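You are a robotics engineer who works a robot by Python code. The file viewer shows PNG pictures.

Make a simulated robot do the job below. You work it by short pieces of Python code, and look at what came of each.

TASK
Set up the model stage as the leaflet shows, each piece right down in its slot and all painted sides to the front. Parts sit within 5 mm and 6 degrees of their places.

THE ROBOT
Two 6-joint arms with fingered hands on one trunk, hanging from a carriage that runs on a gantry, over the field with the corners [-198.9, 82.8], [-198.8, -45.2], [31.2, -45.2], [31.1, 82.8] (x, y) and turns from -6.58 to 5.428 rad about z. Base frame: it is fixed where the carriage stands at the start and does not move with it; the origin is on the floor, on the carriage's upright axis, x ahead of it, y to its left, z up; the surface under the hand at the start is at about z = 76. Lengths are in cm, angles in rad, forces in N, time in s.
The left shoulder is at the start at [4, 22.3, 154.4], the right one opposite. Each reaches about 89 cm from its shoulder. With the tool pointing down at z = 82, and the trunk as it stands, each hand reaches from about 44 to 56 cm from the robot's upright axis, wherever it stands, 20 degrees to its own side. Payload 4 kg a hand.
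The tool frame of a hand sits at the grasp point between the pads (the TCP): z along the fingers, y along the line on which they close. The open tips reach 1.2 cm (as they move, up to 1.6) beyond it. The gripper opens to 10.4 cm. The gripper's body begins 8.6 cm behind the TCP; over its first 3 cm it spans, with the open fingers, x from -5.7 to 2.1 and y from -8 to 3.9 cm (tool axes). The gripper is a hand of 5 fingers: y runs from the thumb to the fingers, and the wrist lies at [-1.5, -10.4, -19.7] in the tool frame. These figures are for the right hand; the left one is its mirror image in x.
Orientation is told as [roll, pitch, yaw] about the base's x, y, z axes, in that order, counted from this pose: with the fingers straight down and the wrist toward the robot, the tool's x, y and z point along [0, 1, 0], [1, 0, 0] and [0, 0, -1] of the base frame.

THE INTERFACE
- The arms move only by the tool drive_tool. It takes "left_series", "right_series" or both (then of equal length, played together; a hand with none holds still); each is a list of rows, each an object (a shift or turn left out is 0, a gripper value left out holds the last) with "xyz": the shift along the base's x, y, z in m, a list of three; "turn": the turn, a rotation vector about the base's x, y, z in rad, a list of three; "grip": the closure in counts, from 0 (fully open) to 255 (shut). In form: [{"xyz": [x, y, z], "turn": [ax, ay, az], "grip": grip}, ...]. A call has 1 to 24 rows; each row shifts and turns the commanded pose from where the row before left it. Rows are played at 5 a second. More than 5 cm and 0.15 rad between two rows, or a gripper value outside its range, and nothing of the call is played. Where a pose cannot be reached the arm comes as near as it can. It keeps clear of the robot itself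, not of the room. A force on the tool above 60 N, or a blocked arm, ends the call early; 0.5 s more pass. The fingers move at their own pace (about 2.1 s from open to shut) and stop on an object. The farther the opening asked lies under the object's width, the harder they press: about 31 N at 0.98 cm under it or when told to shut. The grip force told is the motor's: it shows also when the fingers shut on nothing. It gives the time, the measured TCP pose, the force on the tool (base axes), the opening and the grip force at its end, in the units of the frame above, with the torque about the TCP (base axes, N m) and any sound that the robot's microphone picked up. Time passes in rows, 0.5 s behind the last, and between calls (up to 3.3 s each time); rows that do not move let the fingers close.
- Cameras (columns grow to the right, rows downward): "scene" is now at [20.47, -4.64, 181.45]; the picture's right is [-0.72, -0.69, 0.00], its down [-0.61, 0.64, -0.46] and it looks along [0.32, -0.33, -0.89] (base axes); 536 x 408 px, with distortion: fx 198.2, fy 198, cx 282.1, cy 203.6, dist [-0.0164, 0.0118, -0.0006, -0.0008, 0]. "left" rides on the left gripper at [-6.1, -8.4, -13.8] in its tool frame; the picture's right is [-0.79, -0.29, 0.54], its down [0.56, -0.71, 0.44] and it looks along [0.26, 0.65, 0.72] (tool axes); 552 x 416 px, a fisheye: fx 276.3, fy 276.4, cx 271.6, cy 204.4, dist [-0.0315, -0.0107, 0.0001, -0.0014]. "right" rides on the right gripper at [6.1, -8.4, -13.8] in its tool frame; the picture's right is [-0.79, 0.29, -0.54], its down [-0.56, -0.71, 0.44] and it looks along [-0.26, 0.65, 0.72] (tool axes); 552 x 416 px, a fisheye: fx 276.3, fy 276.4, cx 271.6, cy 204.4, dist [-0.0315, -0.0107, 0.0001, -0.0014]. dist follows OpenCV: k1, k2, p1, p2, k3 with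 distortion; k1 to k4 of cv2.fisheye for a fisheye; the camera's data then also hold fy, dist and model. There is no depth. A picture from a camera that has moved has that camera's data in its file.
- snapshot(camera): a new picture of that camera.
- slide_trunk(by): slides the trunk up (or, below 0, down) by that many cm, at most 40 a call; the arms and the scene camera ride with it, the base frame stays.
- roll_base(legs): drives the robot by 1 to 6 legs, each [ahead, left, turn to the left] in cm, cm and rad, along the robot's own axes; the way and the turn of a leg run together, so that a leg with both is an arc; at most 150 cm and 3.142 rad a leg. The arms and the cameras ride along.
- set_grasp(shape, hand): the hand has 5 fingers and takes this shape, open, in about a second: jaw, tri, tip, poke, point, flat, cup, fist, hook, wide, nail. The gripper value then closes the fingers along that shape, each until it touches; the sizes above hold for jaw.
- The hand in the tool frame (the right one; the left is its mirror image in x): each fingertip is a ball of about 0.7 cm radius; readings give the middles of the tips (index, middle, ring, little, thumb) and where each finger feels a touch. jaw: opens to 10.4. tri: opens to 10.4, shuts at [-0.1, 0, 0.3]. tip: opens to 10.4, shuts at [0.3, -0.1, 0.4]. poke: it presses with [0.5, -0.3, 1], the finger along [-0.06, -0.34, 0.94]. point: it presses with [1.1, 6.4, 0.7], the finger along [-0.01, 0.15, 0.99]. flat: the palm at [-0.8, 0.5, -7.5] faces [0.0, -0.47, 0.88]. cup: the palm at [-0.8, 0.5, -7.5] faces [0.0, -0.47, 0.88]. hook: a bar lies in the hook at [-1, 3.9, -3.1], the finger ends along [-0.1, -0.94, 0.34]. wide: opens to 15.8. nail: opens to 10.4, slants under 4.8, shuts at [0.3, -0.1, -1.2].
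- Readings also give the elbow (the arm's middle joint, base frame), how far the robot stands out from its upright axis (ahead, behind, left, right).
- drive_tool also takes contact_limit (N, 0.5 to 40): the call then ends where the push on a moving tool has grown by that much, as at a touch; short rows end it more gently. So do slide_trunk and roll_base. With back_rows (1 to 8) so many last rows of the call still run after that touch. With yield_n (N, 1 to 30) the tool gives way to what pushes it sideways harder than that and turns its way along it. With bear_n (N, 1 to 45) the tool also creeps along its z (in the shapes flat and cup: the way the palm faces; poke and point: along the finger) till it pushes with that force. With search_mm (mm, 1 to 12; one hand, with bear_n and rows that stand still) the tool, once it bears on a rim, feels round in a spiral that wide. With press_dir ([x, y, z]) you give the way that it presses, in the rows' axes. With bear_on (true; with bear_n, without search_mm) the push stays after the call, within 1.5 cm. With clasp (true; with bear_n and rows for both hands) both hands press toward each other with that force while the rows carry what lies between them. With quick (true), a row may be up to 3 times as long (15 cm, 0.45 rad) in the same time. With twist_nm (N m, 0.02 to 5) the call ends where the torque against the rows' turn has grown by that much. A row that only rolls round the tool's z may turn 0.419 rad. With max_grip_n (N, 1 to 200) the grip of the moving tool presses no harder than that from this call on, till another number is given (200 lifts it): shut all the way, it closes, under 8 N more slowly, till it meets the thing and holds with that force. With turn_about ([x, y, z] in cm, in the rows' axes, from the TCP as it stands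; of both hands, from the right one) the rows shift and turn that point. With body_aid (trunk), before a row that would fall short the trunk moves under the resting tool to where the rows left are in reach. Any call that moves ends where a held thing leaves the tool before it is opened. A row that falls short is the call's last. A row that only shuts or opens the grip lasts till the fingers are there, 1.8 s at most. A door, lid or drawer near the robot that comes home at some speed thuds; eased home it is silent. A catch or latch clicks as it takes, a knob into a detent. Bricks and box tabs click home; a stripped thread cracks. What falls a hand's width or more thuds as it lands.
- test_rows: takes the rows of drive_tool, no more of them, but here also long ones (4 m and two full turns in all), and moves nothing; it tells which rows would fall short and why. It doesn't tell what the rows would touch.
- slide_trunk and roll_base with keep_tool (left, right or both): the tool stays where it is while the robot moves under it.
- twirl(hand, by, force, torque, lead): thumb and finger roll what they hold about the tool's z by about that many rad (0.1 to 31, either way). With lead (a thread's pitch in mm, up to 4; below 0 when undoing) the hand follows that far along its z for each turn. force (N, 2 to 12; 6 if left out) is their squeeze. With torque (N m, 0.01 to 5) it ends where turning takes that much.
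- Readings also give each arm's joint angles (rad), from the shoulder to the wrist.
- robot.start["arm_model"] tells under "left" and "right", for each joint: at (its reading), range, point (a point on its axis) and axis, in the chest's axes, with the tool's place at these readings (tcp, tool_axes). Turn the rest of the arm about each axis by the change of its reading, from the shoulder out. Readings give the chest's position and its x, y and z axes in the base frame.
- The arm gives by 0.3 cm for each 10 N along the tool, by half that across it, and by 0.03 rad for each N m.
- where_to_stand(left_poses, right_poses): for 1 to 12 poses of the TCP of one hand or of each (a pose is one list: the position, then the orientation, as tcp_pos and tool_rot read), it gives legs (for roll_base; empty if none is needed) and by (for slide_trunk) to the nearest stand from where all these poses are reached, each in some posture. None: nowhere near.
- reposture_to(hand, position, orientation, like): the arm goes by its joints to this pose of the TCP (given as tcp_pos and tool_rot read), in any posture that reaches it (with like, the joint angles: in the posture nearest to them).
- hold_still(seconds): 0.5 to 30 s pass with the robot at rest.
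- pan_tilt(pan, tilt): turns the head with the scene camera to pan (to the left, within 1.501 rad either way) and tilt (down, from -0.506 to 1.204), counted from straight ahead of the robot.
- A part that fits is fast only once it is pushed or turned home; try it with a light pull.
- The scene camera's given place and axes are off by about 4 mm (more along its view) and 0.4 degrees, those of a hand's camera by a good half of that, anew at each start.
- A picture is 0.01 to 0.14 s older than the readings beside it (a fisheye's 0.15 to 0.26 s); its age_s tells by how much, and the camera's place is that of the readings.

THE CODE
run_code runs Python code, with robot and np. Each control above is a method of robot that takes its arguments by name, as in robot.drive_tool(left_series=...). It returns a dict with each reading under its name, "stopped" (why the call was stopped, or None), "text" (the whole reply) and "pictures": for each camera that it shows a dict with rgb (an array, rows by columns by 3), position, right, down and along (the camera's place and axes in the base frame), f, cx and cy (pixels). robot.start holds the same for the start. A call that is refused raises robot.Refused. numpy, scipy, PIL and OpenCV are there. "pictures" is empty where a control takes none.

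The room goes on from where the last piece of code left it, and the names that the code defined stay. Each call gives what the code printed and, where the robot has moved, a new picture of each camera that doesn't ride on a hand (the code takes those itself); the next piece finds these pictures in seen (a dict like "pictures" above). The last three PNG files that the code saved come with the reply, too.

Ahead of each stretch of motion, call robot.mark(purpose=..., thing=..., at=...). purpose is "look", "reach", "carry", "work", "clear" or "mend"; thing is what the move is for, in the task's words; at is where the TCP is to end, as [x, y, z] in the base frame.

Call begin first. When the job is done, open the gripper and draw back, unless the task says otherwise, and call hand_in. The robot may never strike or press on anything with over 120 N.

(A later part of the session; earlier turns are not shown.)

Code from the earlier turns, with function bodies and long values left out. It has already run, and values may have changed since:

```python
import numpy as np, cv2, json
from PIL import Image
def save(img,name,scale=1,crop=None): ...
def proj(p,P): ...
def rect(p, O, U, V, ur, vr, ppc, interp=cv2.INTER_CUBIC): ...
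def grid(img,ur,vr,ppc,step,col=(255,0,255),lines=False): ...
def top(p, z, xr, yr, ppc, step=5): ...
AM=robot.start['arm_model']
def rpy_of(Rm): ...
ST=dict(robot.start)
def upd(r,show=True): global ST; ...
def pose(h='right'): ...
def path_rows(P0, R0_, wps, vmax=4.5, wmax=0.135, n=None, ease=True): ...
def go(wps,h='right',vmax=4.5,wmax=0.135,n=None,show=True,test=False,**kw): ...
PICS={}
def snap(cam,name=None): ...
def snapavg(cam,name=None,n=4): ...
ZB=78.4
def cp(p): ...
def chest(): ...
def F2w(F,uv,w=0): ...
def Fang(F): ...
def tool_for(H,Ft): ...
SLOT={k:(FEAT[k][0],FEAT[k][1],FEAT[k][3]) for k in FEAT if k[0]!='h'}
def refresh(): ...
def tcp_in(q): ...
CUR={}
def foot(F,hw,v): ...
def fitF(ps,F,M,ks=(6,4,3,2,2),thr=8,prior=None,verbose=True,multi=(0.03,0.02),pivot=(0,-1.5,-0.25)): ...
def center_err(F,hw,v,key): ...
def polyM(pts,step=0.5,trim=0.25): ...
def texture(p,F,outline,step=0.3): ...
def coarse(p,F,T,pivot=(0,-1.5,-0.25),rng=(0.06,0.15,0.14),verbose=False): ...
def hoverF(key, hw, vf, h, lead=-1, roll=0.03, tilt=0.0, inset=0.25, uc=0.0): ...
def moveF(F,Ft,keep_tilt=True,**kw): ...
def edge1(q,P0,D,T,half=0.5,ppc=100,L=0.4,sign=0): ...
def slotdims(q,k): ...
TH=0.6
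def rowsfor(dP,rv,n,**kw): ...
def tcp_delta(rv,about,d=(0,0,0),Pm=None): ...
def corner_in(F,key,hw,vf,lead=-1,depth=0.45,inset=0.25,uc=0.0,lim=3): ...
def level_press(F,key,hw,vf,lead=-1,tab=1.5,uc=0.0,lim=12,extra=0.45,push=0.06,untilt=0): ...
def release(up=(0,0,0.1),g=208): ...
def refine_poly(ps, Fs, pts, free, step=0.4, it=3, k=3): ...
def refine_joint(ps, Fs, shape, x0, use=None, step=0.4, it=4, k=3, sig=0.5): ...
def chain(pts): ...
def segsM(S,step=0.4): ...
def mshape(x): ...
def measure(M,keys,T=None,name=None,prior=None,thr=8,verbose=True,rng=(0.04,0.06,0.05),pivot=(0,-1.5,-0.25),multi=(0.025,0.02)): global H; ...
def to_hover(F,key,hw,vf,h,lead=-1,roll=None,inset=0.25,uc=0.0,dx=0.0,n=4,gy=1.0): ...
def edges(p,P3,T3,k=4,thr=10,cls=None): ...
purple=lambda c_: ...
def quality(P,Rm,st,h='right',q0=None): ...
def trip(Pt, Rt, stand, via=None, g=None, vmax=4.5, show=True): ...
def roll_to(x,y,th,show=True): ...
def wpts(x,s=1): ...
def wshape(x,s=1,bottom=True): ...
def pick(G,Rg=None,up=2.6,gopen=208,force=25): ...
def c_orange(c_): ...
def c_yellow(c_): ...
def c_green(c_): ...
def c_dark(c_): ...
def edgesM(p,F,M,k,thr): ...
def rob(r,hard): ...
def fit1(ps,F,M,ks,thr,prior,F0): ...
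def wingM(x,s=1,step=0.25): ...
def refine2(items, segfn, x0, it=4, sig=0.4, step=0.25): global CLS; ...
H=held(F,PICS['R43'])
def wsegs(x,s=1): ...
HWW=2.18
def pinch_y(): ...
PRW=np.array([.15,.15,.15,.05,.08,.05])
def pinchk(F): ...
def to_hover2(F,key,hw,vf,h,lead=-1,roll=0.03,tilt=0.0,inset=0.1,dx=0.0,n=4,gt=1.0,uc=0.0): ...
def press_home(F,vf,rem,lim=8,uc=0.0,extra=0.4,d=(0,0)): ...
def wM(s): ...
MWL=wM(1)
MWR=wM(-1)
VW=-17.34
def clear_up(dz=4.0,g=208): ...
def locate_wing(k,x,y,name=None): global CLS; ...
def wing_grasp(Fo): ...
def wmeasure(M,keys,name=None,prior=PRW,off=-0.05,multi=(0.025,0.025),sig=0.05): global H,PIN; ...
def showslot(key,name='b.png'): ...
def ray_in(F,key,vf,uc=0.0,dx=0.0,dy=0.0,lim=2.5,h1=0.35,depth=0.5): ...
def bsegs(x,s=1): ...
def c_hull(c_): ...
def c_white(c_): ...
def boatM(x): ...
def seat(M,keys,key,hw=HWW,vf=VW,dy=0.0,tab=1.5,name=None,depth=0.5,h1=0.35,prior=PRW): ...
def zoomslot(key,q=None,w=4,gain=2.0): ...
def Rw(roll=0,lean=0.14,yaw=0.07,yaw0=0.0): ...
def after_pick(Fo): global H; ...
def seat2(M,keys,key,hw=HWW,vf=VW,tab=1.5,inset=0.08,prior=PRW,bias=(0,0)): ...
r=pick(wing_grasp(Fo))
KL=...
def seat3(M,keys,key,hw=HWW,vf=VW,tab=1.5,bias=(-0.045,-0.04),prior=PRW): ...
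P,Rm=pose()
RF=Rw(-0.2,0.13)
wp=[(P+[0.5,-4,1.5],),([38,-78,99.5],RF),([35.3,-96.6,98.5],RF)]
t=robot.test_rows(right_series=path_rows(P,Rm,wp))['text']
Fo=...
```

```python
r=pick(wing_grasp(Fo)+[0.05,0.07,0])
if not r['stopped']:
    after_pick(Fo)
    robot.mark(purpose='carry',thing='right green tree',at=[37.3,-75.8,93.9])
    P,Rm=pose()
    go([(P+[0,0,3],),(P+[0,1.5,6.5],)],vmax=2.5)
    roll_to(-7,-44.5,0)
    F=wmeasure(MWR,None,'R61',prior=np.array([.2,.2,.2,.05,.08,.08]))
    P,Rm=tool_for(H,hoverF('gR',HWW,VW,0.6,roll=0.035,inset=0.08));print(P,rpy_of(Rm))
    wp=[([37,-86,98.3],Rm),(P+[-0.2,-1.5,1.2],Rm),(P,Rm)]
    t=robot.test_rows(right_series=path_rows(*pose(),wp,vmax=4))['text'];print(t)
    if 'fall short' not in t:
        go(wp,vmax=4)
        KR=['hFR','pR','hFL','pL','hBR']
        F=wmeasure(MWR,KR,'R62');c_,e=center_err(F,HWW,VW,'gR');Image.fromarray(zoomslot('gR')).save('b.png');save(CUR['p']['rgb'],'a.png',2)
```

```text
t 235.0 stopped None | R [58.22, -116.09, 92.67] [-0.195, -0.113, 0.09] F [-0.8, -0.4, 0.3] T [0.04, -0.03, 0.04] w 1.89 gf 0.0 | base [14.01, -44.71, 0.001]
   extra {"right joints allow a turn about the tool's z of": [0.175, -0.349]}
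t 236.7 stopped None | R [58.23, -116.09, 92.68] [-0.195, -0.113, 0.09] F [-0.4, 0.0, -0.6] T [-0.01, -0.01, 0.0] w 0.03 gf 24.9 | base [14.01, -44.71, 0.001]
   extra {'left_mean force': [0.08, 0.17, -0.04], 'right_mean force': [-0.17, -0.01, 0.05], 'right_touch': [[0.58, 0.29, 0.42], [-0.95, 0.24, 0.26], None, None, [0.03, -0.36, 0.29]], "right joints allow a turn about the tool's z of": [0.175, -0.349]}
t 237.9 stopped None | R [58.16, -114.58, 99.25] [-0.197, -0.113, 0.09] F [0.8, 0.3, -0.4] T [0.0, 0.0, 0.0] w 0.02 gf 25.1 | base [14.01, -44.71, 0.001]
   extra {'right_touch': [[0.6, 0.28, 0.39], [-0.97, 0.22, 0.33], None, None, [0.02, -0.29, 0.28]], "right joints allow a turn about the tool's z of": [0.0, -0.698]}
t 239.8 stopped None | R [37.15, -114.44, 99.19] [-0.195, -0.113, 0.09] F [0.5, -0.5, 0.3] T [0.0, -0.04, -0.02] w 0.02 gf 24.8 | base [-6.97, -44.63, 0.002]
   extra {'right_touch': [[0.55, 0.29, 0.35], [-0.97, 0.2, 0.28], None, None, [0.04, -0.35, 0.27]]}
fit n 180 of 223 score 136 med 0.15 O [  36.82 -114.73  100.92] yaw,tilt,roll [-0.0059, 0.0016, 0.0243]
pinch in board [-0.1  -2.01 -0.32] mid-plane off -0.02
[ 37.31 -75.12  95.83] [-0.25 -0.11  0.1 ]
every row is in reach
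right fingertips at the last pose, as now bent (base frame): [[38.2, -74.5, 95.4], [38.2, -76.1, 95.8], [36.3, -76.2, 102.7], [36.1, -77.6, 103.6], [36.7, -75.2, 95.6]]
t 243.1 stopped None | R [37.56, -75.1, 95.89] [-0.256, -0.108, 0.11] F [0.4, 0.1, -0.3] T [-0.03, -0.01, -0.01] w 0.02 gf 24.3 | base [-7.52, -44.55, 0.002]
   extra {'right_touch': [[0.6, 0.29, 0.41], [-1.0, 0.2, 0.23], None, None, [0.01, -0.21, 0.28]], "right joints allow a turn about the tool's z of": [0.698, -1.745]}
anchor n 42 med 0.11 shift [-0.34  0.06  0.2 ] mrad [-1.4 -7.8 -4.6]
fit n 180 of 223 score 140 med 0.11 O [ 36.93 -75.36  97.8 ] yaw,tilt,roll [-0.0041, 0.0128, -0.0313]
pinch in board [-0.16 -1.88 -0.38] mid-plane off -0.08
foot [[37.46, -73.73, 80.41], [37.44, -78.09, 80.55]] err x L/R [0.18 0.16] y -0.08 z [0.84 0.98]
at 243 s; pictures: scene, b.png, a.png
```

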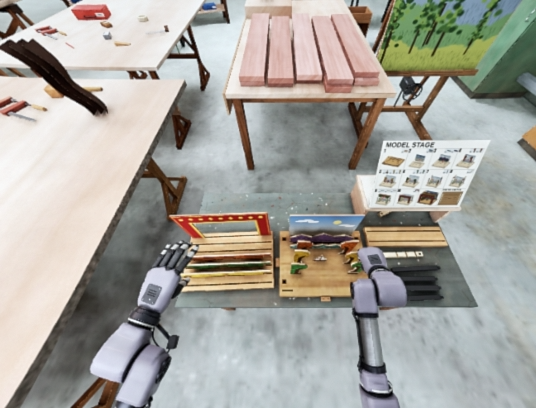

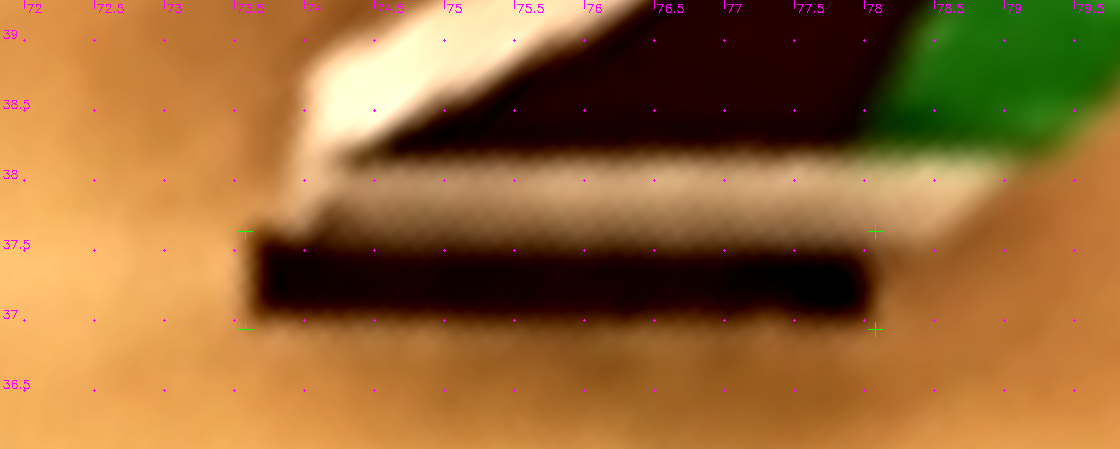

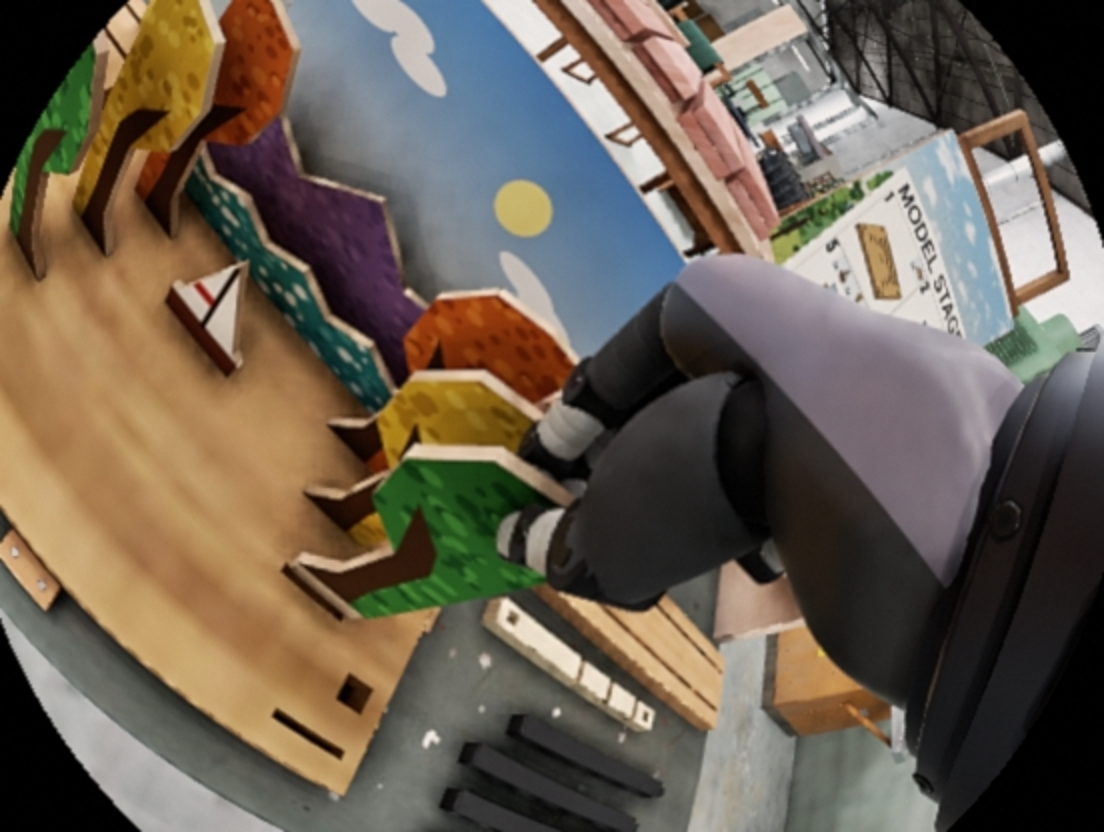

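```python
import inspect
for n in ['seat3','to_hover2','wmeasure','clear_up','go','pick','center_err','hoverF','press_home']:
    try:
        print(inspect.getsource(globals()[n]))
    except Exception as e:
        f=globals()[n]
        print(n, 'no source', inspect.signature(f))
print(pose(), chest())
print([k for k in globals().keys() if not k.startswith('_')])
```

```text
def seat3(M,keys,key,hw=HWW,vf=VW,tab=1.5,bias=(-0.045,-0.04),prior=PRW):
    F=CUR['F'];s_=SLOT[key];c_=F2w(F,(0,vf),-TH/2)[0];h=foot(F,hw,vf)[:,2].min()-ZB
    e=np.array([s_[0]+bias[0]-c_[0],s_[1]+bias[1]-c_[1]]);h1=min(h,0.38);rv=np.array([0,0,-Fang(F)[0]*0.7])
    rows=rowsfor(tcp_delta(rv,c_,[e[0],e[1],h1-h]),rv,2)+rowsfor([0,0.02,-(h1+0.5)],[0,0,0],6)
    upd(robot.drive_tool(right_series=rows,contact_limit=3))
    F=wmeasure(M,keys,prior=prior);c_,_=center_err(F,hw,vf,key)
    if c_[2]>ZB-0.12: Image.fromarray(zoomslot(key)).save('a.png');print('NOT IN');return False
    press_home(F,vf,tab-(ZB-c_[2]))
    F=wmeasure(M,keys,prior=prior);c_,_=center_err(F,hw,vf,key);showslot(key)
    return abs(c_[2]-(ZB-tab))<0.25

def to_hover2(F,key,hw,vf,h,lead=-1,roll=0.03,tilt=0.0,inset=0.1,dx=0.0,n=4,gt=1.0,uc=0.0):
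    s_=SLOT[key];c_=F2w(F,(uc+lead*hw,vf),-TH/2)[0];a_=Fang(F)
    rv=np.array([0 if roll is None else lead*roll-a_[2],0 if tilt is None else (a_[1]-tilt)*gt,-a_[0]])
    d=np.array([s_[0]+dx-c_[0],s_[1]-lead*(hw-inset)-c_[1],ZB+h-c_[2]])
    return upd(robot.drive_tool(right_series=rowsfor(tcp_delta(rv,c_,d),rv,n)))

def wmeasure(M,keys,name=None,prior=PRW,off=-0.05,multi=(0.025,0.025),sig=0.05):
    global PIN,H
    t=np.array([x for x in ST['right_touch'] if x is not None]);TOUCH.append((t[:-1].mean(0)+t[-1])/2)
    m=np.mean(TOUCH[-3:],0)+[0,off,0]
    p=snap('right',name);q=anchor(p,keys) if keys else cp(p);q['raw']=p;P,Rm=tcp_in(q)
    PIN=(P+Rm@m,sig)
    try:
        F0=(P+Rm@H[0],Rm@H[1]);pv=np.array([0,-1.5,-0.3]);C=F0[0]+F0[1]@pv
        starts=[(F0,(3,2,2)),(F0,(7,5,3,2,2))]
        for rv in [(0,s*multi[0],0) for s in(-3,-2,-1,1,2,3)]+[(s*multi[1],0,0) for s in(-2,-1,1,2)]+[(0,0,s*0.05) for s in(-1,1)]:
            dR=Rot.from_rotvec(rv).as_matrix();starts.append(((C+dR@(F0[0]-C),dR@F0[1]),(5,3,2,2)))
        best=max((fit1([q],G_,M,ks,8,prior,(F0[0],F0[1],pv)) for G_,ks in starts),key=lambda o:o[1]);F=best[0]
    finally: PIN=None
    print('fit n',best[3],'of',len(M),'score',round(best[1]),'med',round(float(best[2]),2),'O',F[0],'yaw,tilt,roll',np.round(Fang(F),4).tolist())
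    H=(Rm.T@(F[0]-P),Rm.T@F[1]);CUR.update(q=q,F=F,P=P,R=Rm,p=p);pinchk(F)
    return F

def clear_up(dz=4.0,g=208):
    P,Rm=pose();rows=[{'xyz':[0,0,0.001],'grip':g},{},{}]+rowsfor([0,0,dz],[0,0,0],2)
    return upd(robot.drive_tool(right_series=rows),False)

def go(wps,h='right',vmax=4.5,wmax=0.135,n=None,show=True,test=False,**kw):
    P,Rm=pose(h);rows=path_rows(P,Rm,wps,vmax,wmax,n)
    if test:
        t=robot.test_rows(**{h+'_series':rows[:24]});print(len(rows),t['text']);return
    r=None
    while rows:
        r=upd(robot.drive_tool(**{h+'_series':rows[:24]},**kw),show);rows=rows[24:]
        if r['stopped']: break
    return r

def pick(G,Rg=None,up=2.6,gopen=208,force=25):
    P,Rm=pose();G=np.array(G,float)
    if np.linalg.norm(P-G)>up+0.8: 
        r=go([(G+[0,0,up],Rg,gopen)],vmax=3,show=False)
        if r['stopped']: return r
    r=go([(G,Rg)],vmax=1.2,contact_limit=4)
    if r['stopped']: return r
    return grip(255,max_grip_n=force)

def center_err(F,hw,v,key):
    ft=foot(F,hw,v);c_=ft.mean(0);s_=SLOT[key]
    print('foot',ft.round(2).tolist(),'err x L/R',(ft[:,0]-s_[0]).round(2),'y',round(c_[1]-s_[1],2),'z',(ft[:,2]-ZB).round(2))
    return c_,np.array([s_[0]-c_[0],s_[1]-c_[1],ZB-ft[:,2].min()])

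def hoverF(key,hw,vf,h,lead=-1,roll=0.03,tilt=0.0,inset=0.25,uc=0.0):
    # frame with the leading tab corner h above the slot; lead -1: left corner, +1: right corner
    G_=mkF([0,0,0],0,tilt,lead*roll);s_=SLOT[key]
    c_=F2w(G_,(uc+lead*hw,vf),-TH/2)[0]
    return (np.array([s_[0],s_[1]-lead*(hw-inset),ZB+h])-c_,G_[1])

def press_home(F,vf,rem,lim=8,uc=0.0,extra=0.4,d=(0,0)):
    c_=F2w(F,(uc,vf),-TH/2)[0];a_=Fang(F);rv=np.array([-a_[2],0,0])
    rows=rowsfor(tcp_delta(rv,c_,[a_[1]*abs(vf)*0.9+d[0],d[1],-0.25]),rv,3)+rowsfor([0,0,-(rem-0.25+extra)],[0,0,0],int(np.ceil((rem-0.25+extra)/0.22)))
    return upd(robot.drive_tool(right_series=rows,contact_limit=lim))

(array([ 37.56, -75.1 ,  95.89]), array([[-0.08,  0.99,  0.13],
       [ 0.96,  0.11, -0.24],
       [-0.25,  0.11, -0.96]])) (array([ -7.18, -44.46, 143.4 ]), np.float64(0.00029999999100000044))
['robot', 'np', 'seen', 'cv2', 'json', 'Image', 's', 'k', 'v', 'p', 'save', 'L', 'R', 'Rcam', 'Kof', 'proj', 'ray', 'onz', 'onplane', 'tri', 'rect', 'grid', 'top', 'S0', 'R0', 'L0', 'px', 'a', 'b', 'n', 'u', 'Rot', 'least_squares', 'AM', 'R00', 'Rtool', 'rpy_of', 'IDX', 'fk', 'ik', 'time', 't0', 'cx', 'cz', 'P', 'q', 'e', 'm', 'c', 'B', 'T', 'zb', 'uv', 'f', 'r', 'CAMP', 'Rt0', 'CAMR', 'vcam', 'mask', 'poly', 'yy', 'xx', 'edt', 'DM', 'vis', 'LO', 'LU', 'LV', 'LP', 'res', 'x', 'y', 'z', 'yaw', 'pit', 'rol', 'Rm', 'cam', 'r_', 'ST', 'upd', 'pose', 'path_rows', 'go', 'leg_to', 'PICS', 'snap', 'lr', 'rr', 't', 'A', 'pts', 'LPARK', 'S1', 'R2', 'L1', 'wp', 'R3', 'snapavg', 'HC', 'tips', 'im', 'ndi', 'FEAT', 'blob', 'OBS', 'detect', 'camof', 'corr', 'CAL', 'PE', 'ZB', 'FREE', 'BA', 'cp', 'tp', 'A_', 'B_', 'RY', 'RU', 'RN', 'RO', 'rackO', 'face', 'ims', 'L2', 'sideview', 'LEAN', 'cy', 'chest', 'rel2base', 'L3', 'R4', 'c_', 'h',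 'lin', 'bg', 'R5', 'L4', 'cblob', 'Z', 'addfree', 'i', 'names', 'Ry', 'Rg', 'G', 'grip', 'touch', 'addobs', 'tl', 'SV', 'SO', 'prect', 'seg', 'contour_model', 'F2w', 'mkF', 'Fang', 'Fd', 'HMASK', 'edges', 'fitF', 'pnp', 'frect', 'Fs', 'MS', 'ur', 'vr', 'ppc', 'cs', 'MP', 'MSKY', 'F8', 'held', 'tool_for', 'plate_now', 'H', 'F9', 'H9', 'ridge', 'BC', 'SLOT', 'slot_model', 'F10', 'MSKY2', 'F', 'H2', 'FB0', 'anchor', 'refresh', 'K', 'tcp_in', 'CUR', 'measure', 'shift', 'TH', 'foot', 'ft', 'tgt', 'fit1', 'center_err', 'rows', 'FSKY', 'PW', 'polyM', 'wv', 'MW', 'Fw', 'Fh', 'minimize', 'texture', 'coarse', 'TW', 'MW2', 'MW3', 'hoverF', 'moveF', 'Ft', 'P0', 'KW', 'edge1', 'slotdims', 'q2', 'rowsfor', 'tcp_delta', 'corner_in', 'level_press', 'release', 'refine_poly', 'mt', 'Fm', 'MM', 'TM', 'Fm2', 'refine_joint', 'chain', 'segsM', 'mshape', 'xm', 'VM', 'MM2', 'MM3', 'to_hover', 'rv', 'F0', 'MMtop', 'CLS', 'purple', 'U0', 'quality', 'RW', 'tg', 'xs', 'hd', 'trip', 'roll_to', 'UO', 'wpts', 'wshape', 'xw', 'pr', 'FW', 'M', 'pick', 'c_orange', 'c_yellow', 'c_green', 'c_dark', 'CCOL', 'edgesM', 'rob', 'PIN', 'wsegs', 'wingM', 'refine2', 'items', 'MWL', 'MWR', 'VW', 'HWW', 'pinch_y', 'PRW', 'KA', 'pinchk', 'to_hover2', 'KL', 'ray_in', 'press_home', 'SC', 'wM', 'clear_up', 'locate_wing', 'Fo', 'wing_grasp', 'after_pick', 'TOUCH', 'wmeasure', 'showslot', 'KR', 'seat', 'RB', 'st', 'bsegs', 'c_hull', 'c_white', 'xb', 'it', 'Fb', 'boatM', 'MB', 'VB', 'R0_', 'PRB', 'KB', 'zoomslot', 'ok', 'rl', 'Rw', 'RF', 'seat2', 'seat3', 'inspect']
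at 243 s; pictures: none, as the robot has not moved
```

```python
robot.mark(purpose='work',thing='right green tree into its slot',at=[37.3,-75.8,93.9])
F=CUR['F']
to_hover2(F,'gR',HWW,VW,0.38,roll=0.03,tilt=0.005,inset=0.05,dx=-0.045)
F=wmeasure(MWR,KR); center_err(F,HWW,VW,'gR')
Image.fromarray(zoomslot('gR')).save('a.png')
```

```text
t 244.2 stopped None | R [37.36, -75.11, 95.38] [-0.253, -0.097, 0.106] F [0.1, -0.3, -0.6] T [0.01, -0.03, 0.0] w 0.01 gf 25.0 | base [-7.52, -44.55, 0.002]
   extra {'right_touch': [[0.66, 0.34, 0.41], [-0.99, 0.13, 0.33], None, None, [0.01, -0.43, 0.33]], "right joints allow a turn about the tool's z of": [0.698, -1.745]}
anchor n 44 med 0.23 shift [ 0.26 -0.07 -0.08] mrad [-3.1  2.7 -7.9]
fit n 181 of 223 score 137 med 0.11 O [ 37.14 -75.39  96.92] yaw,tilt,roll [-0.0323, 0.0169, -0.0448]
pinch in board [-0.02 -1.96 -0.3 ] mid-plane off -0.0
foot [[37.78, -74.01, 79.51], [37.63, -78.36, 79.71]] err x L/R [0.49 0.35] y -0.36 z [-0.05  0.14]
at 244 s; pictures: scene, a.png
```

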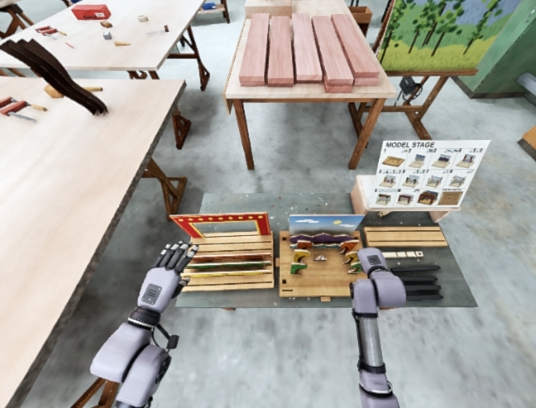

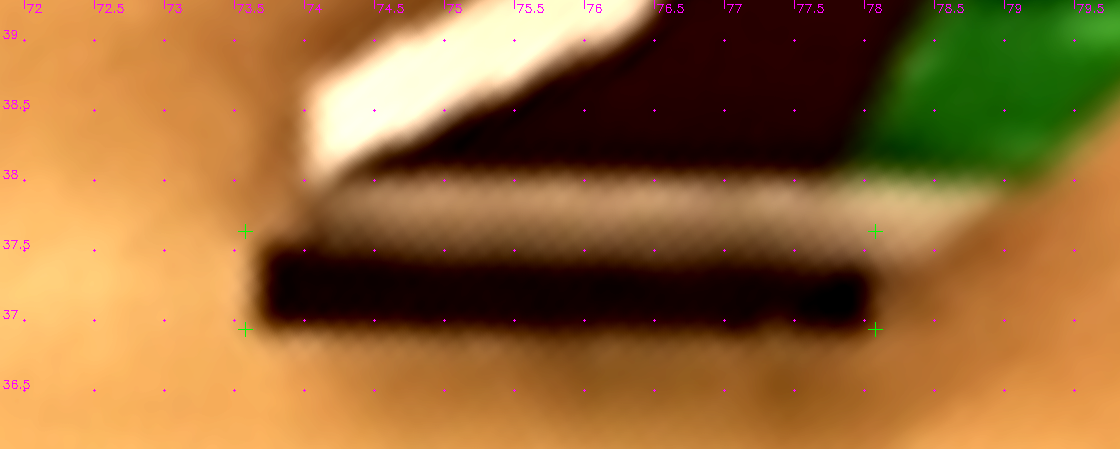

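```python
p=snapavg('right','R63') if False else snap('right','R63')
save(p['rgb'],'a.png',2)
print(ST.get('right_force'),[k for k in ST.keys()])
print(SLOT)
```

```text
None ['stopped', 'text', 't', 'left_tcp_pos', 'left_tool_rot', 'left_ft_force', 'left_wrist_torque', 'left_gripper_width', 'left_gripper_force', 'left_shape', 'left_fingertips', 'left_joint angles', 'left_elbow', 'right_tcp_pos', 'right_tool_rot', 'right_ft_force', 'right_wrist_torque', 'right_gripper_width', 'right_gripper_force', 'right_shape', 'right_fingertips', 'right_joint angles', 'right_elbow', 'trunk travel left (down, up)', 'robot x, y, heading', 'stands out', 'chest position', 'chest axes', 'head pan, tilt', 'pictures', 'arm_model', "left joints allow a turn about the tool's z of", "right joints allow a turn about the tool's z of", 'left_mean force', 'right_mean force', 'right_touch', 'stopped in row 5 (right hand)', 'stopped in row 8 (right hand)', 'stopped in row 11 (right hand)', 'stopped in row 6 (right hand)', 'right hand out of reach, approached as far as the arm can', 'stopped in row 10 (right hand)', 'stopped in row 9 (right hand)', 'stopped in row 7 (right hand)']
{'oL': (np.float64(46.29058840898744), np.float64(-52.98805304538414), 4.41), 'oR': (np.float64(46.26592986356802), np.float64(-73.02318965559421), 4.41), 'yL': (41.79, -51.59, 4.41), 'yR': (np.float64(41.773957835042815), np.float64(-74.38468655219647), 4.41), 'gL': (np.float64(37.29697018093535), np.float64(-50.20029574760014), 4.41), 'gR': (np.float64(37.28522702186674), np.float64(-75.82861896911062), 4.41), 'boat': (43.27, -61.485, 4.41), 'pL': (np.float64(30.297180356726788), np.float64(-46.487714528346544), 4.65), 'pR': (np.float64(30.291802146148676), np.float64(-79.50327182439166), 4.65), 'sky': (56.08, -63.02, 28.15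), 'mount': (52.7, -63.02, 26.08), 'wave': (49.38, -63.02, 26.08)}
at 244 s; pictures: a.png
```

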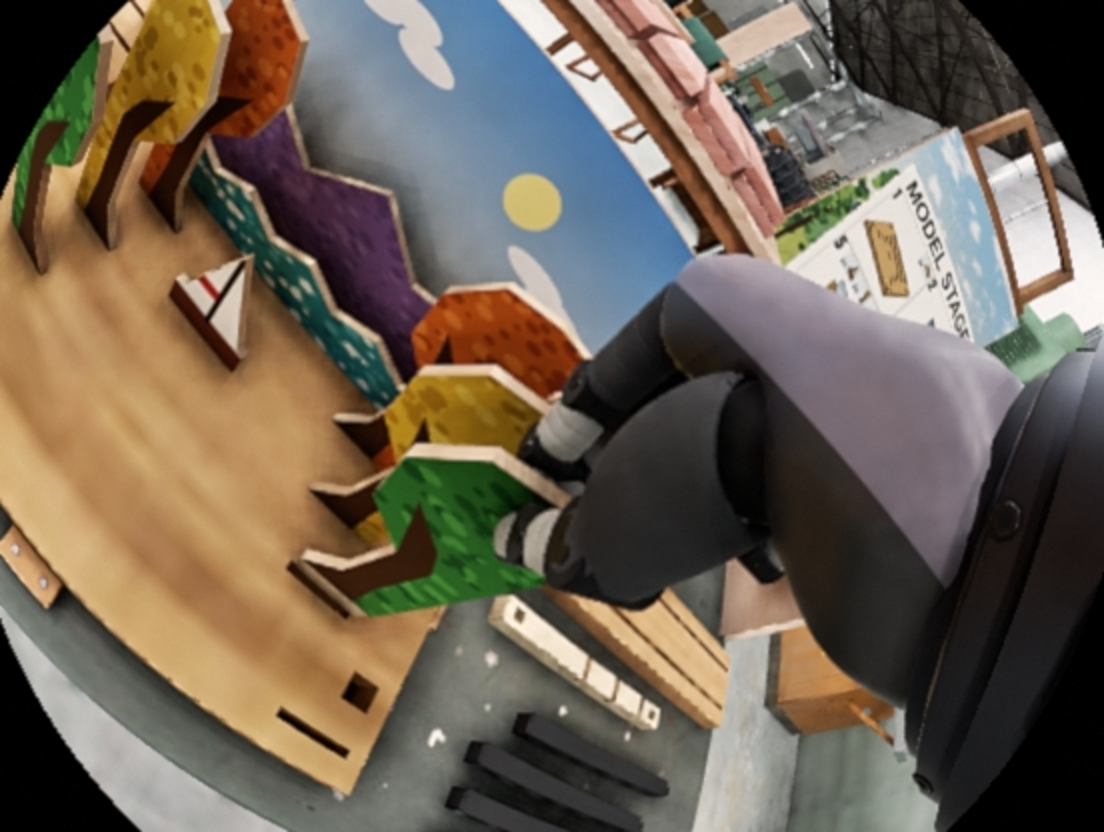

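```python
F=CUR['F'];c_=F2w(F,(0,VW),-TH/2)[0]
rv=np.array([0,0,0.025])
rows=rowsfor([0,0,0.2],[0,0,0],1)+rowsfor(tcp_delta(rv,c_,[-0.40,0.28,0.12]),rv,3)
upd(robot.drive_tool(right_series=rows))
F=wmeasure(MWR,KR); center_err(F,HWW,VW,'gR')
Image.fromarray(zoomslot('gR')).save('a.png')
```

```text
t 245.4 stopped None | R [36.8, -74.91, 95.65] [-0.255, -0.097, 0.133] F [-0.5, -0.1, 0.2] T [0.05, -0.01, 0.01] w 0.01 gf 25.6 | base [-7.52, -44.55, 0.002]
   extra {'right_touch': [[0.6, 0.25, 0.39], [-0.99, 0.02, 0.27], None, None, [-0.03, -0.43, 0.3]], "right joints allow a turn about the tool's z of": [0.698, -1.745]}
anchor n 42 med 0.09 shift [-0.11  0.09  0.05] mrad [  0.5  -8.3 -10.7]
fit n 178 of 223 score 137 med 0.11 O [ 36.34 -75.01  97.57] yaw,tilt,roll [-0.0045, 0.0354, -0.044]
pinch in board [ 0.02 -2.09 -0.19] mid-plane off 0.11
foot [[37.27, -73.61, 80.18], [37.24, -77.96, 80.37]] err x L/R [-0.02 -0.05] y 0.04 z [0.61 0.8 ]
at 245 s; pictures: scene, a.png
```

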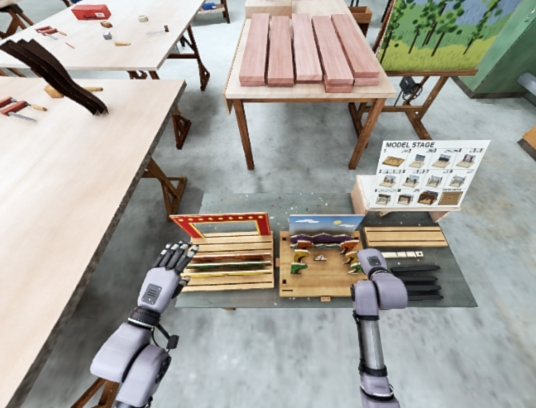

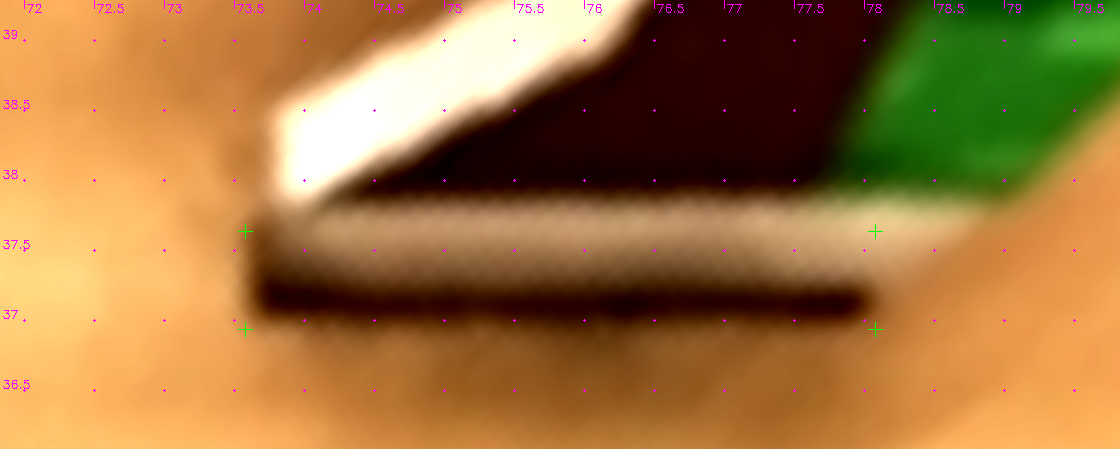

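```python
print(seat3(MWR,KR,'gR',bias=(-0.06,0.0)))
```

```text
t 247.2 stopped None | R [36.97, -74.79, 94.59] [-0.255, -0.102, 0.134] F [-0.3, 0.5, -1.0] T [0.03, 0.01, -0.01] w 0.01 gf 25.3 | base [-7.52, -44.55, 0.002]
   extra {'right_touch': [[0.68, 0.24, 0.35], [-1.04, 0.21, 0.31], None, None, [-0.06, -0.41, 0.34]], "right joints allow a turn about the tool's z of": [0.698, -1.745]}
anchor n 45 med 0.16 shift [-0.15  0.05  0.22] mrad [-3.  -5.2 -1.5]
fit n 182 of 223 score 142 med 0.11 O [ 36.38 -75.    96.57] yaw,tilt,roll [0.0141, 0.032, -0.0487]
pinch in board [-0.1  -1.99 -0.39] mid-plane off -0.09
foot [[37.22, -73.66, 79.17], [37.28, -78.01, 79.38]] err x L/R [-0.06 -0.01] y -0.01 z [-0.39 -0.18]
t 249.8 stopped stopped in row 10 (right hand): the force on the tool changed by as much as was asked; the commanded pose now lies on the row's line, as far along as the tool got | R [37.55, -75.71, 93.72] [-0.208, -0.11, 0.127] F [-0.2, -0.2, 1.1] T [-0.01, 0.03, -0.02] w 0.01 gf 25.2 | base [-7.52, -44.55, 0.002]
   extra {'right_touch': [[0.62, 0.37, 0.37], [-1.0, 0.17, 0.36], None, None, [0.03, -0.3, 0.26]], "right joints allow a turn about the tool's z of": [1.047, -1.92], 'stopped in row 10 (right hand)': "the force on the tool changed by as much as was asked; the commanded pose now lies on the row's line, as far along as the tool got"}
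anchor n 43 med 0.13 shift [-0.29  0.07  0.1 ] mrad [ 0.5 -7.4 -0.4]
fit n 180 of 223 score 126 med 0.17 O [ 37.03 -75.93  95.69] yaw,tilt,roll [0.0148, -0.0055, 0.0102]
pinch in board [-0.13 -2.08 -0.36] mid-plane off -0.06
foot [[37.21, -73.57, 78.38], [37.27, -77.93, 78.34]] err x L/R [-0.08 -0.01] y 0.08 z [-1.19 -1.23]
False
at 250 s; pictures: scene, b.png
```

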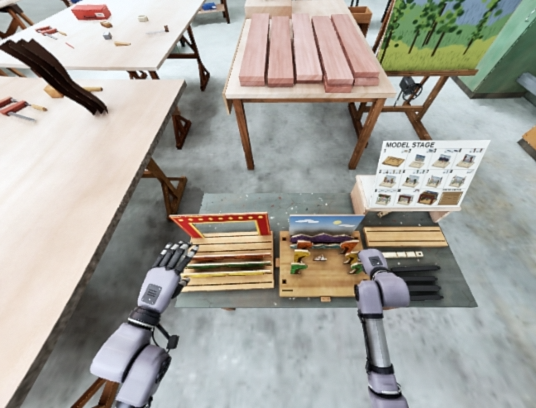

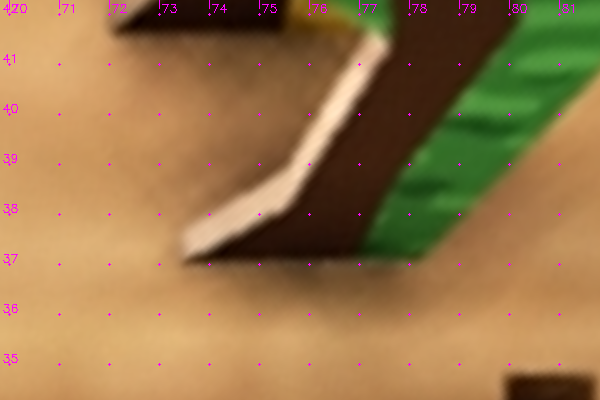

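```python
q=CUR['q'];PICS['R64']=CUR['p']
Image.fromarray(top(q,77.2,(22,64),(-122,-78),22,2)).save('a.png')
print(list(PICS.keys()))
print(AM['right'])
print(ST['right_fingertips'],ST['stands out'],ST['trunk travel left (down, up)'],ST['right_joint angles'])
```

```text
['R0', 'S0', 'R1', 'S1', 'R2', 'L1', 'R3', 'S1b', 'L2', 'L3', 'R4', 'R5', 'L4', 'R6', 'R7', 'R8', 'L8', 'R9', 'R10', 'R11', 'R12', 'R13', 'R14', 'R15', 'R16', 'R17', 'R18', 'R19', 'R20', 'R21', 'R22', 'R23', 'R24', 'R25', 'R26', 'R27', 'R28', 'R29', 'R30', 'R31', 'R32', 'R33', 'R34', 'R35', 'R36', 'R37', 'R38', 'R39', 'R40', 'R41', 'R42', 'R43', 'R44', 'R45', 'R46', 'R47', 'R48', 'R49', 'R50', 'R51', 'R52', 'R53', 'R54', 'R55', 'R56', 'R57', 'R58', 'R59', 'R60', 'R61', 'R62', 'R63', 'R64']
{'at': [-0.92694, 0.97826, 0.0, 2.17241, -0.00227, -0.60004, 0.98], 'range': [[-1.15192, 2.96706], [-0.40143, 2.56563], [0.0, 0.0], [0.03491, 2.51327], [-2.86234, 2.86234], [-2.00713, 2.00713], [-3.00197, 3.00197]], 'point': [[4.0, -15.23, 0.0], [4.0, -22.3, 0.0], [-0.61, -30.86, -3.46], [-9.55, -50.85, -13.96], [-2.25, -48.27, -20.8], [17.61, -41.9, -27.54], [20.92, -41.9, -31.93]], 'axis': [[0.0, -1.0, 0.0], [-0.6003, 0.0, 0.7998], [0.0, 0.0, 0.0], [0.6634, -0.5585, 0.4979], [0.7477, 0.4695, -0.4696], [0.6635, -0.5569, 0.4996], [0.6018, 0.0006, -0.7986]], 'slides': [False, False, False, False, False, False, False], 'tcp': [28.05, -40.39, -47.27], 'tool_axes': [[-0.0005, 1.0, 0.0004], [1.0, 0.0005, 0.0], [0.0, 0.0004, -1.0]]}
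[[0.63, 0.67, 0.44], [-0.95, 0.66, 0.3], [-2.72, -0.47, -6.64], [-4.31, -0.78, -7.07], [0.03, -0.78, 0.17]] [49.2, 19.6, 42.7, 35.6] [-60.8, 19.2] [-0.173, 0.061, 0.0, 1.915, -0.052, -0.969, -0.14]
at 250 s; pictures: a.png
```

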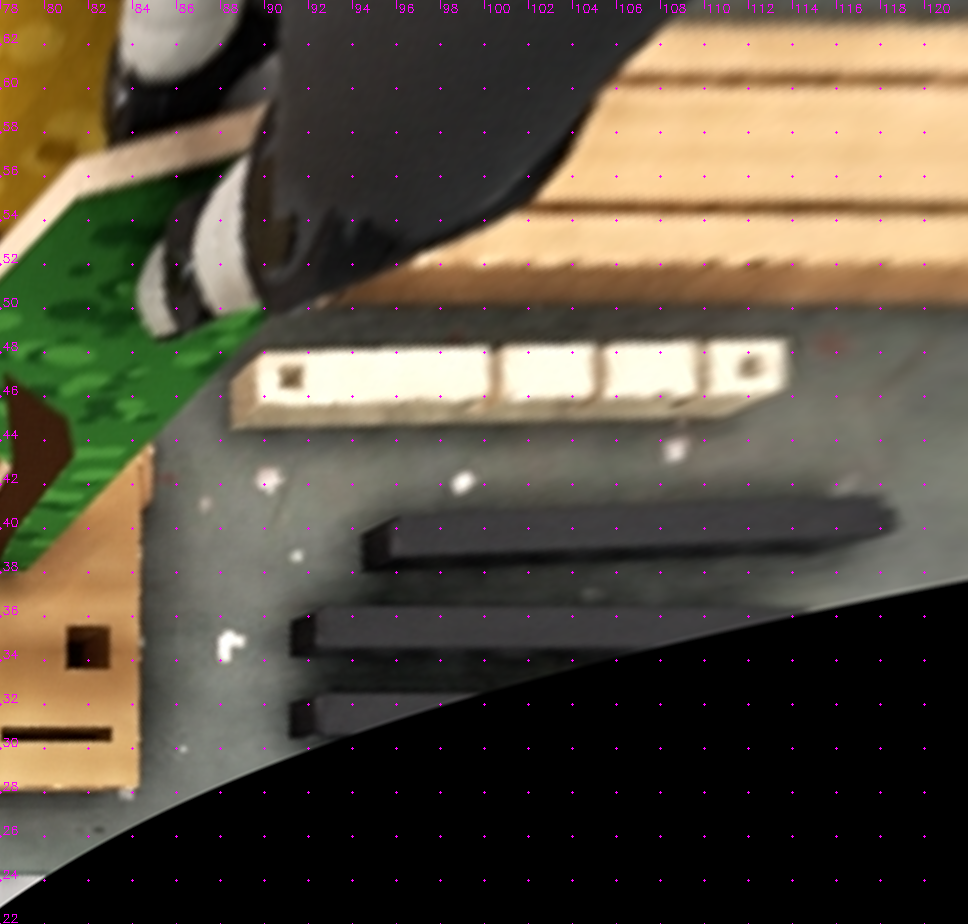

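```python
for k in PICS:
    if k[0]=='R': 
        q=cp(k);uv=proj(q,np.array([[33,-110,78.],[70,-100,78.]]));print(k,q['position'].round(0),uv.round(0).tolist())
ims=[top(cp(k),78.0,(22,44),(-122,-86),14,2) for k in ['R2','R4','R43','R61']]
Image.fromarray(np.vstack([np.hstack(ims[:2]),np.hstack(ims[2:])])).save('a.png')
ims=[top(cp(k),78.4,(58,88),(-125,-82),12,2) for k in ['R3','R42','R48','R56','R58','R60']]
Image.fromarray(np.vstack([np.hstack(ims[:2]),np.hstack(ims[2:4]),np.hstack(ims[4:])])).save('b.png')
```

```text
R0 [ 19. -34. 121.] [[410.0, 381.0], [404.0, 265.0]]
R1 [ 36. -29. 128.] [[385.0, 439.0], [373.0, 334.0]]
R2 [ 14. -88. 128.] [[182.0, 265.0], [131.0, 131.0]]
R3 [ 42. -93. 122.] [[220.0, 462.0], [82.0, 281.0]]
R4 [ 30. -83. 131.] [[214.0, 359.0], [145.0, 207.0]]
R5 [ 39. -12. 120.] [[428.0, 463.0], [419.0, 373.0]]
R6 [ 37. -13. 106.] [[468.0, 462.0], [439.0, 381.0]]
R7 [ 37. -13. 106.] [[468.0, 462.0], [440.0, 381.0]]
R8 [ 37. -13. 111.] [[452.0, 469.0], [425.0, 389.0]]
R9 [ 39. -14. 113.] [[440.0, 482.0], [427.0, 397.0]]
R10 [ 41. -14. 115.] [[424.0, 476.0], [428.0, 383.0]]
R11 [ 43. -57. 116.] [[348.0, 490.0], [349.0, 340.0]]
R12 [ 43. -57. 116.] [[348.0, 490.0], [349.0, 340.0]]
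R13 [ 45. -56. 112.] [[359.0, 499.0], [361.0, 347.0]]
R14 [ 45. -56. 112.] [[359.0, 499.0], [361.0, 347.0]]
R15 [ 45. -57. 112.] [[360.0, 498.0], [361.0, 343.0]]
R16 [ 45. -57. 112.] [[359.0, 498.0], [360.0, 343.0]]
R17 [ 45. -57. 112.] [[358.0, 498.0], [360.0, 344.0]]
R18 [ 45. -57. 112.] [[362.0, 494.0], [360.0, 340.0]]
R19 [ 45. -57. 112.] [[362.0, 494.0], [360.0, 339.0]]
R20 [ 45. -58. 113.] [[363.0, 496.0], [362.0, 341.0]]
R21 [ 45. -58. 112.] [[366.0, 496.0], [365.0, 340.0]]
R22 [ 45. -57. 111.] [[360.0, 498.0], [361.0, 343.0]]
R23 [ 45. -57. 110.] [[366.0, 500.0], [366.0, 344.0]]
R24 [ 42. -57. 117.] [[354.0, 492.0], [339.0, 346.0]]
R25 [ 21. -14.  96.] [[489.0, 405.0], [461.0, 310.0]]
R26 [ 21. -14.  92.] [[501.0, 398.0], [471.0, 303.0]]
R27 [ 23. -14. 102.] [[478.0, 406.0], [462.0, 305.0]]
R28 [ 38. -58.  97.] [[432.0, 472.0], [421.0, 294.0]]
R29 [ 39. -57.  96.] [[439.0, 471.0], [426.0, 292.0]]
R30 [ 38. -58.  94.] [[452.0, 469.0], [438.0, 288.0]]
R31 [ 34. -58. 105.] [[405.0, 463.0], [395.0, 295.0]]
R32 [ 37. -15. 105.] [[462.0, 457.0], [462.0, 358.0]]
R33 [ 37. -14.  98.] [[481.0, 451.0], [481.0, 351.0]]
R34 [ 36. -14. 105.] [[464.0, 454.0], [450.0, 361.0]]
R35 [ 40. -58. 100.] [[421.0, 486.0], [396.0, 321.0]]
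R36 [ 39. -58. 100.] [[419.0, 491.0], [399.0, 325.0]]
R37 [ 39. -58.  99.] [[423.0, 491.0], [403.0, 324.0]]
R38 [ 39. -58.  99.] [[428.0, 489.0], [407.0, 323.0]]
R39 [ 38. -58.  96.] [[455.0, 486.0], [396.0, 343.0]]
R40 [ 38. -58.  94.] [[469.0, 480.0], [399.0, 343.0]]
R41 [ 32. -63. 113.] [[359.0, 461.0], [346.0, 298.0]]
R42 [  42. -105.  112.] [[108.0, 448.0], [170.0, 197.0]]
R43 [  36. -101.  112.] [[150.0, 427.0], [203.0, 189.0]]
R44 [ 35. -47. 108.] [[397.0, 465.0], [392.0, 323.0]]
R45 [ 35. -47. 109.] [[395.0, 472.0], [399.0, 330.0]]
R46 [ 35. -47. 107.] [[401.0, 472.0], [404.0, 329.0]]
R47 [ 35. -48. 106.] [[413.0, 472.0], [415.0, 326.0]]
R48 [  48. -101.  111.] [[124.0, 488.0], [175.0, 230.0]]
R49 [  39. -102.  125.] [[128.0, 422.0], [175.0, 231.0]]
R50 [ 36. -67. 109.] [[359.0, 463.0], [353.0, 277.0]]
R51 [ 42. -85. 101.] [[281.0, 511.0], [290.0, 238.0]]
R52 [ 30. -81. 101.] [[332.0, 438.0], [321.0, 207.0]]
R53 [ 32. -55.  98.] [[419.0, 451.0], [405.0, 282.0]]
R54 [ 47. -92. 111.] [[200.0, 509.0], [226.0, 267.0]]
R55 [ 31. -69. 108.] [[359.0, 448.0], [350.0, 263.0]]
R56 [  42. -112.  110.] [[3.0, 373.0], [117.0, 121.0]]
R57 [ 31. -43. 107.] [[355.0, 454.0], [361.0, 317.0]]
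R58 [ 42. -95. 111.] [[186.0, 480.0], [222.0, 230.0]]
R59 [ 26. -44. 108.] [[413.0, 435.0], [404.0, 299.0]]
R60 [  48. -108.  110.] [[24.0, 425.0], [111.0, 156.0]]
R61 [  27. -107.  111.] [[99.0, 305.0], [189.0, 111.0]]
R62 [ 27. -67. 107.] [[306.0, 421.0], [317.0, 241.0]]
R63 [ 27. -67. 106.] [[309.0, 420.0], [321.0, 240.0]]
R64 [ 27. -68. 105.] [[322.0, 426.0], [332.0, 242.0]]
at 250 s; pictures: a.png, b.png
```

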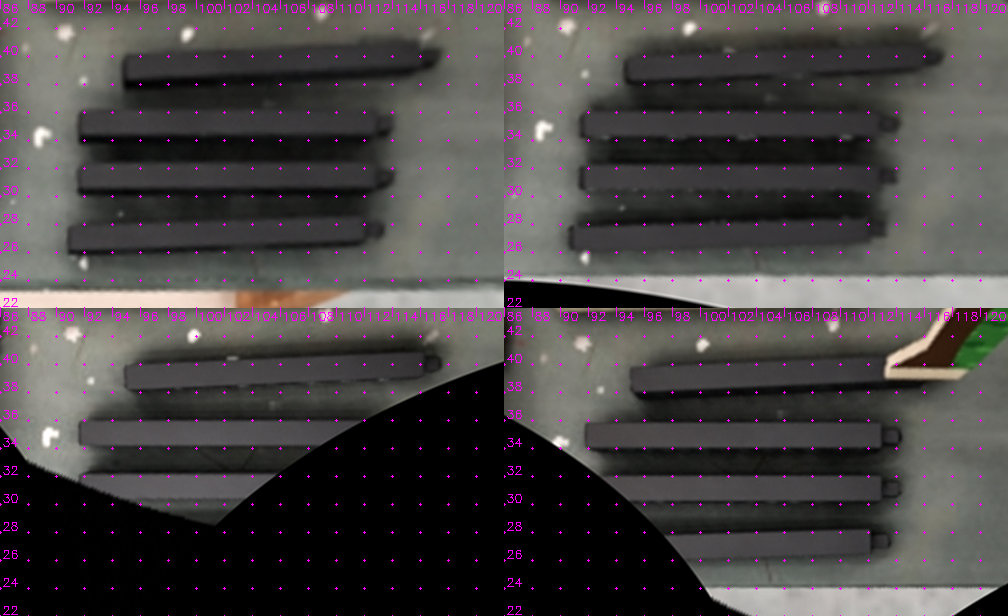

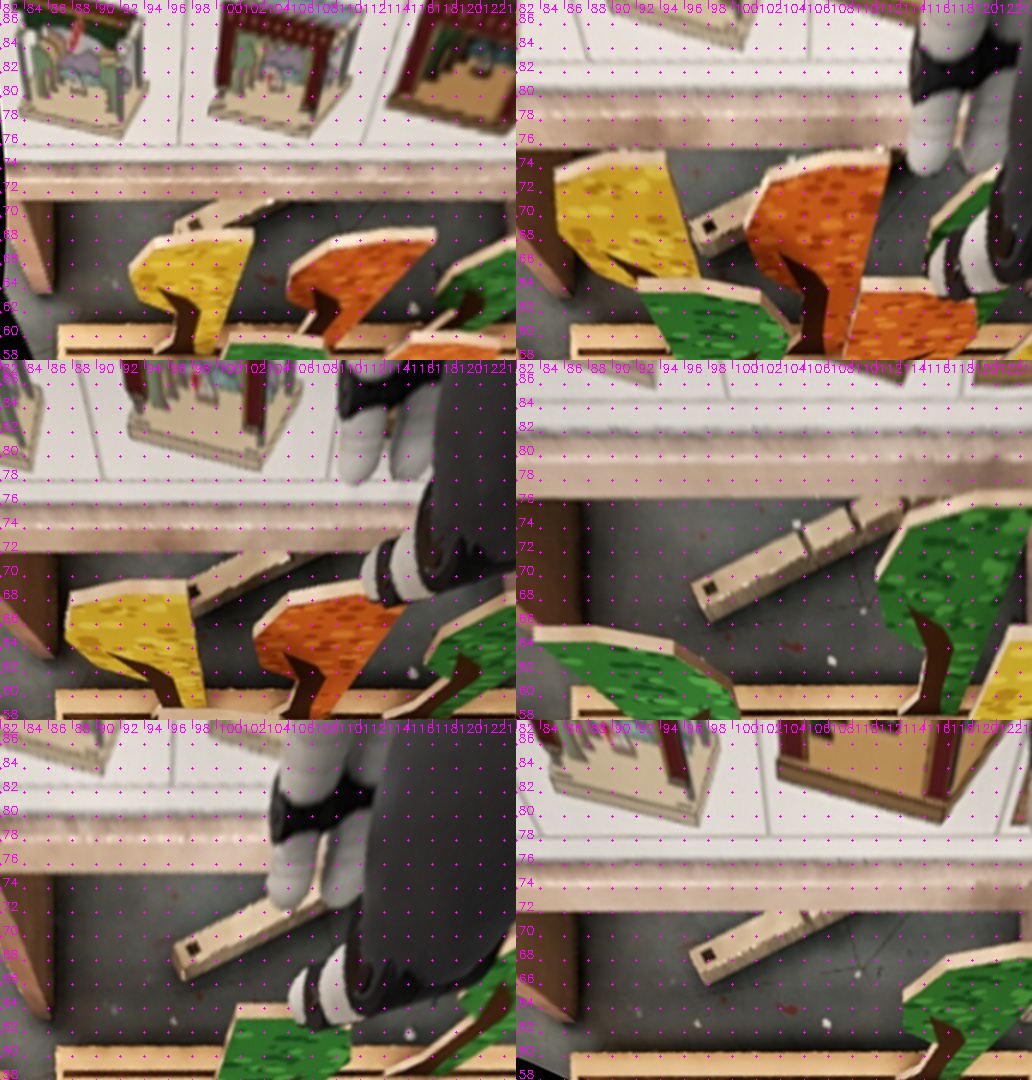

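```python
def bright(im,g=2.2): return np.clip(im.astype(float)*g,0,255).astype(np.uint8)
def topg(p,z,xr,yr,ppc,step=1,g=2.0):
    ur=(-yr[1],-yr[0]);im=bright(rect(p,[0,0,z],[0,-1,0],[1,0,0],ur,xr,ppc),g);return grid(im,ur,xr,ppc,step)
Image.fromarray(np.hstack([topg(cp('R61'),78.2,(24,42),(-118,-106),45),topg(cp('R4'),78.2,(24,42),(-118,-106),45)])).save('a.png')
Image.fromarray(np.hstack([topg(cp('R2'),78.2,(24,42),(-100,-88),45),topg(CUR['q'],78.2,(24,42),(-100,-88),45)])).save('b.png')
Image.fromarray(topg(CUR['q'],ZB,(29,36.5),(-85,-76),100,0.5,1.0)).save('c.png')
```

```text
at 250 s; pictures: a.png, b.png, c.png
```

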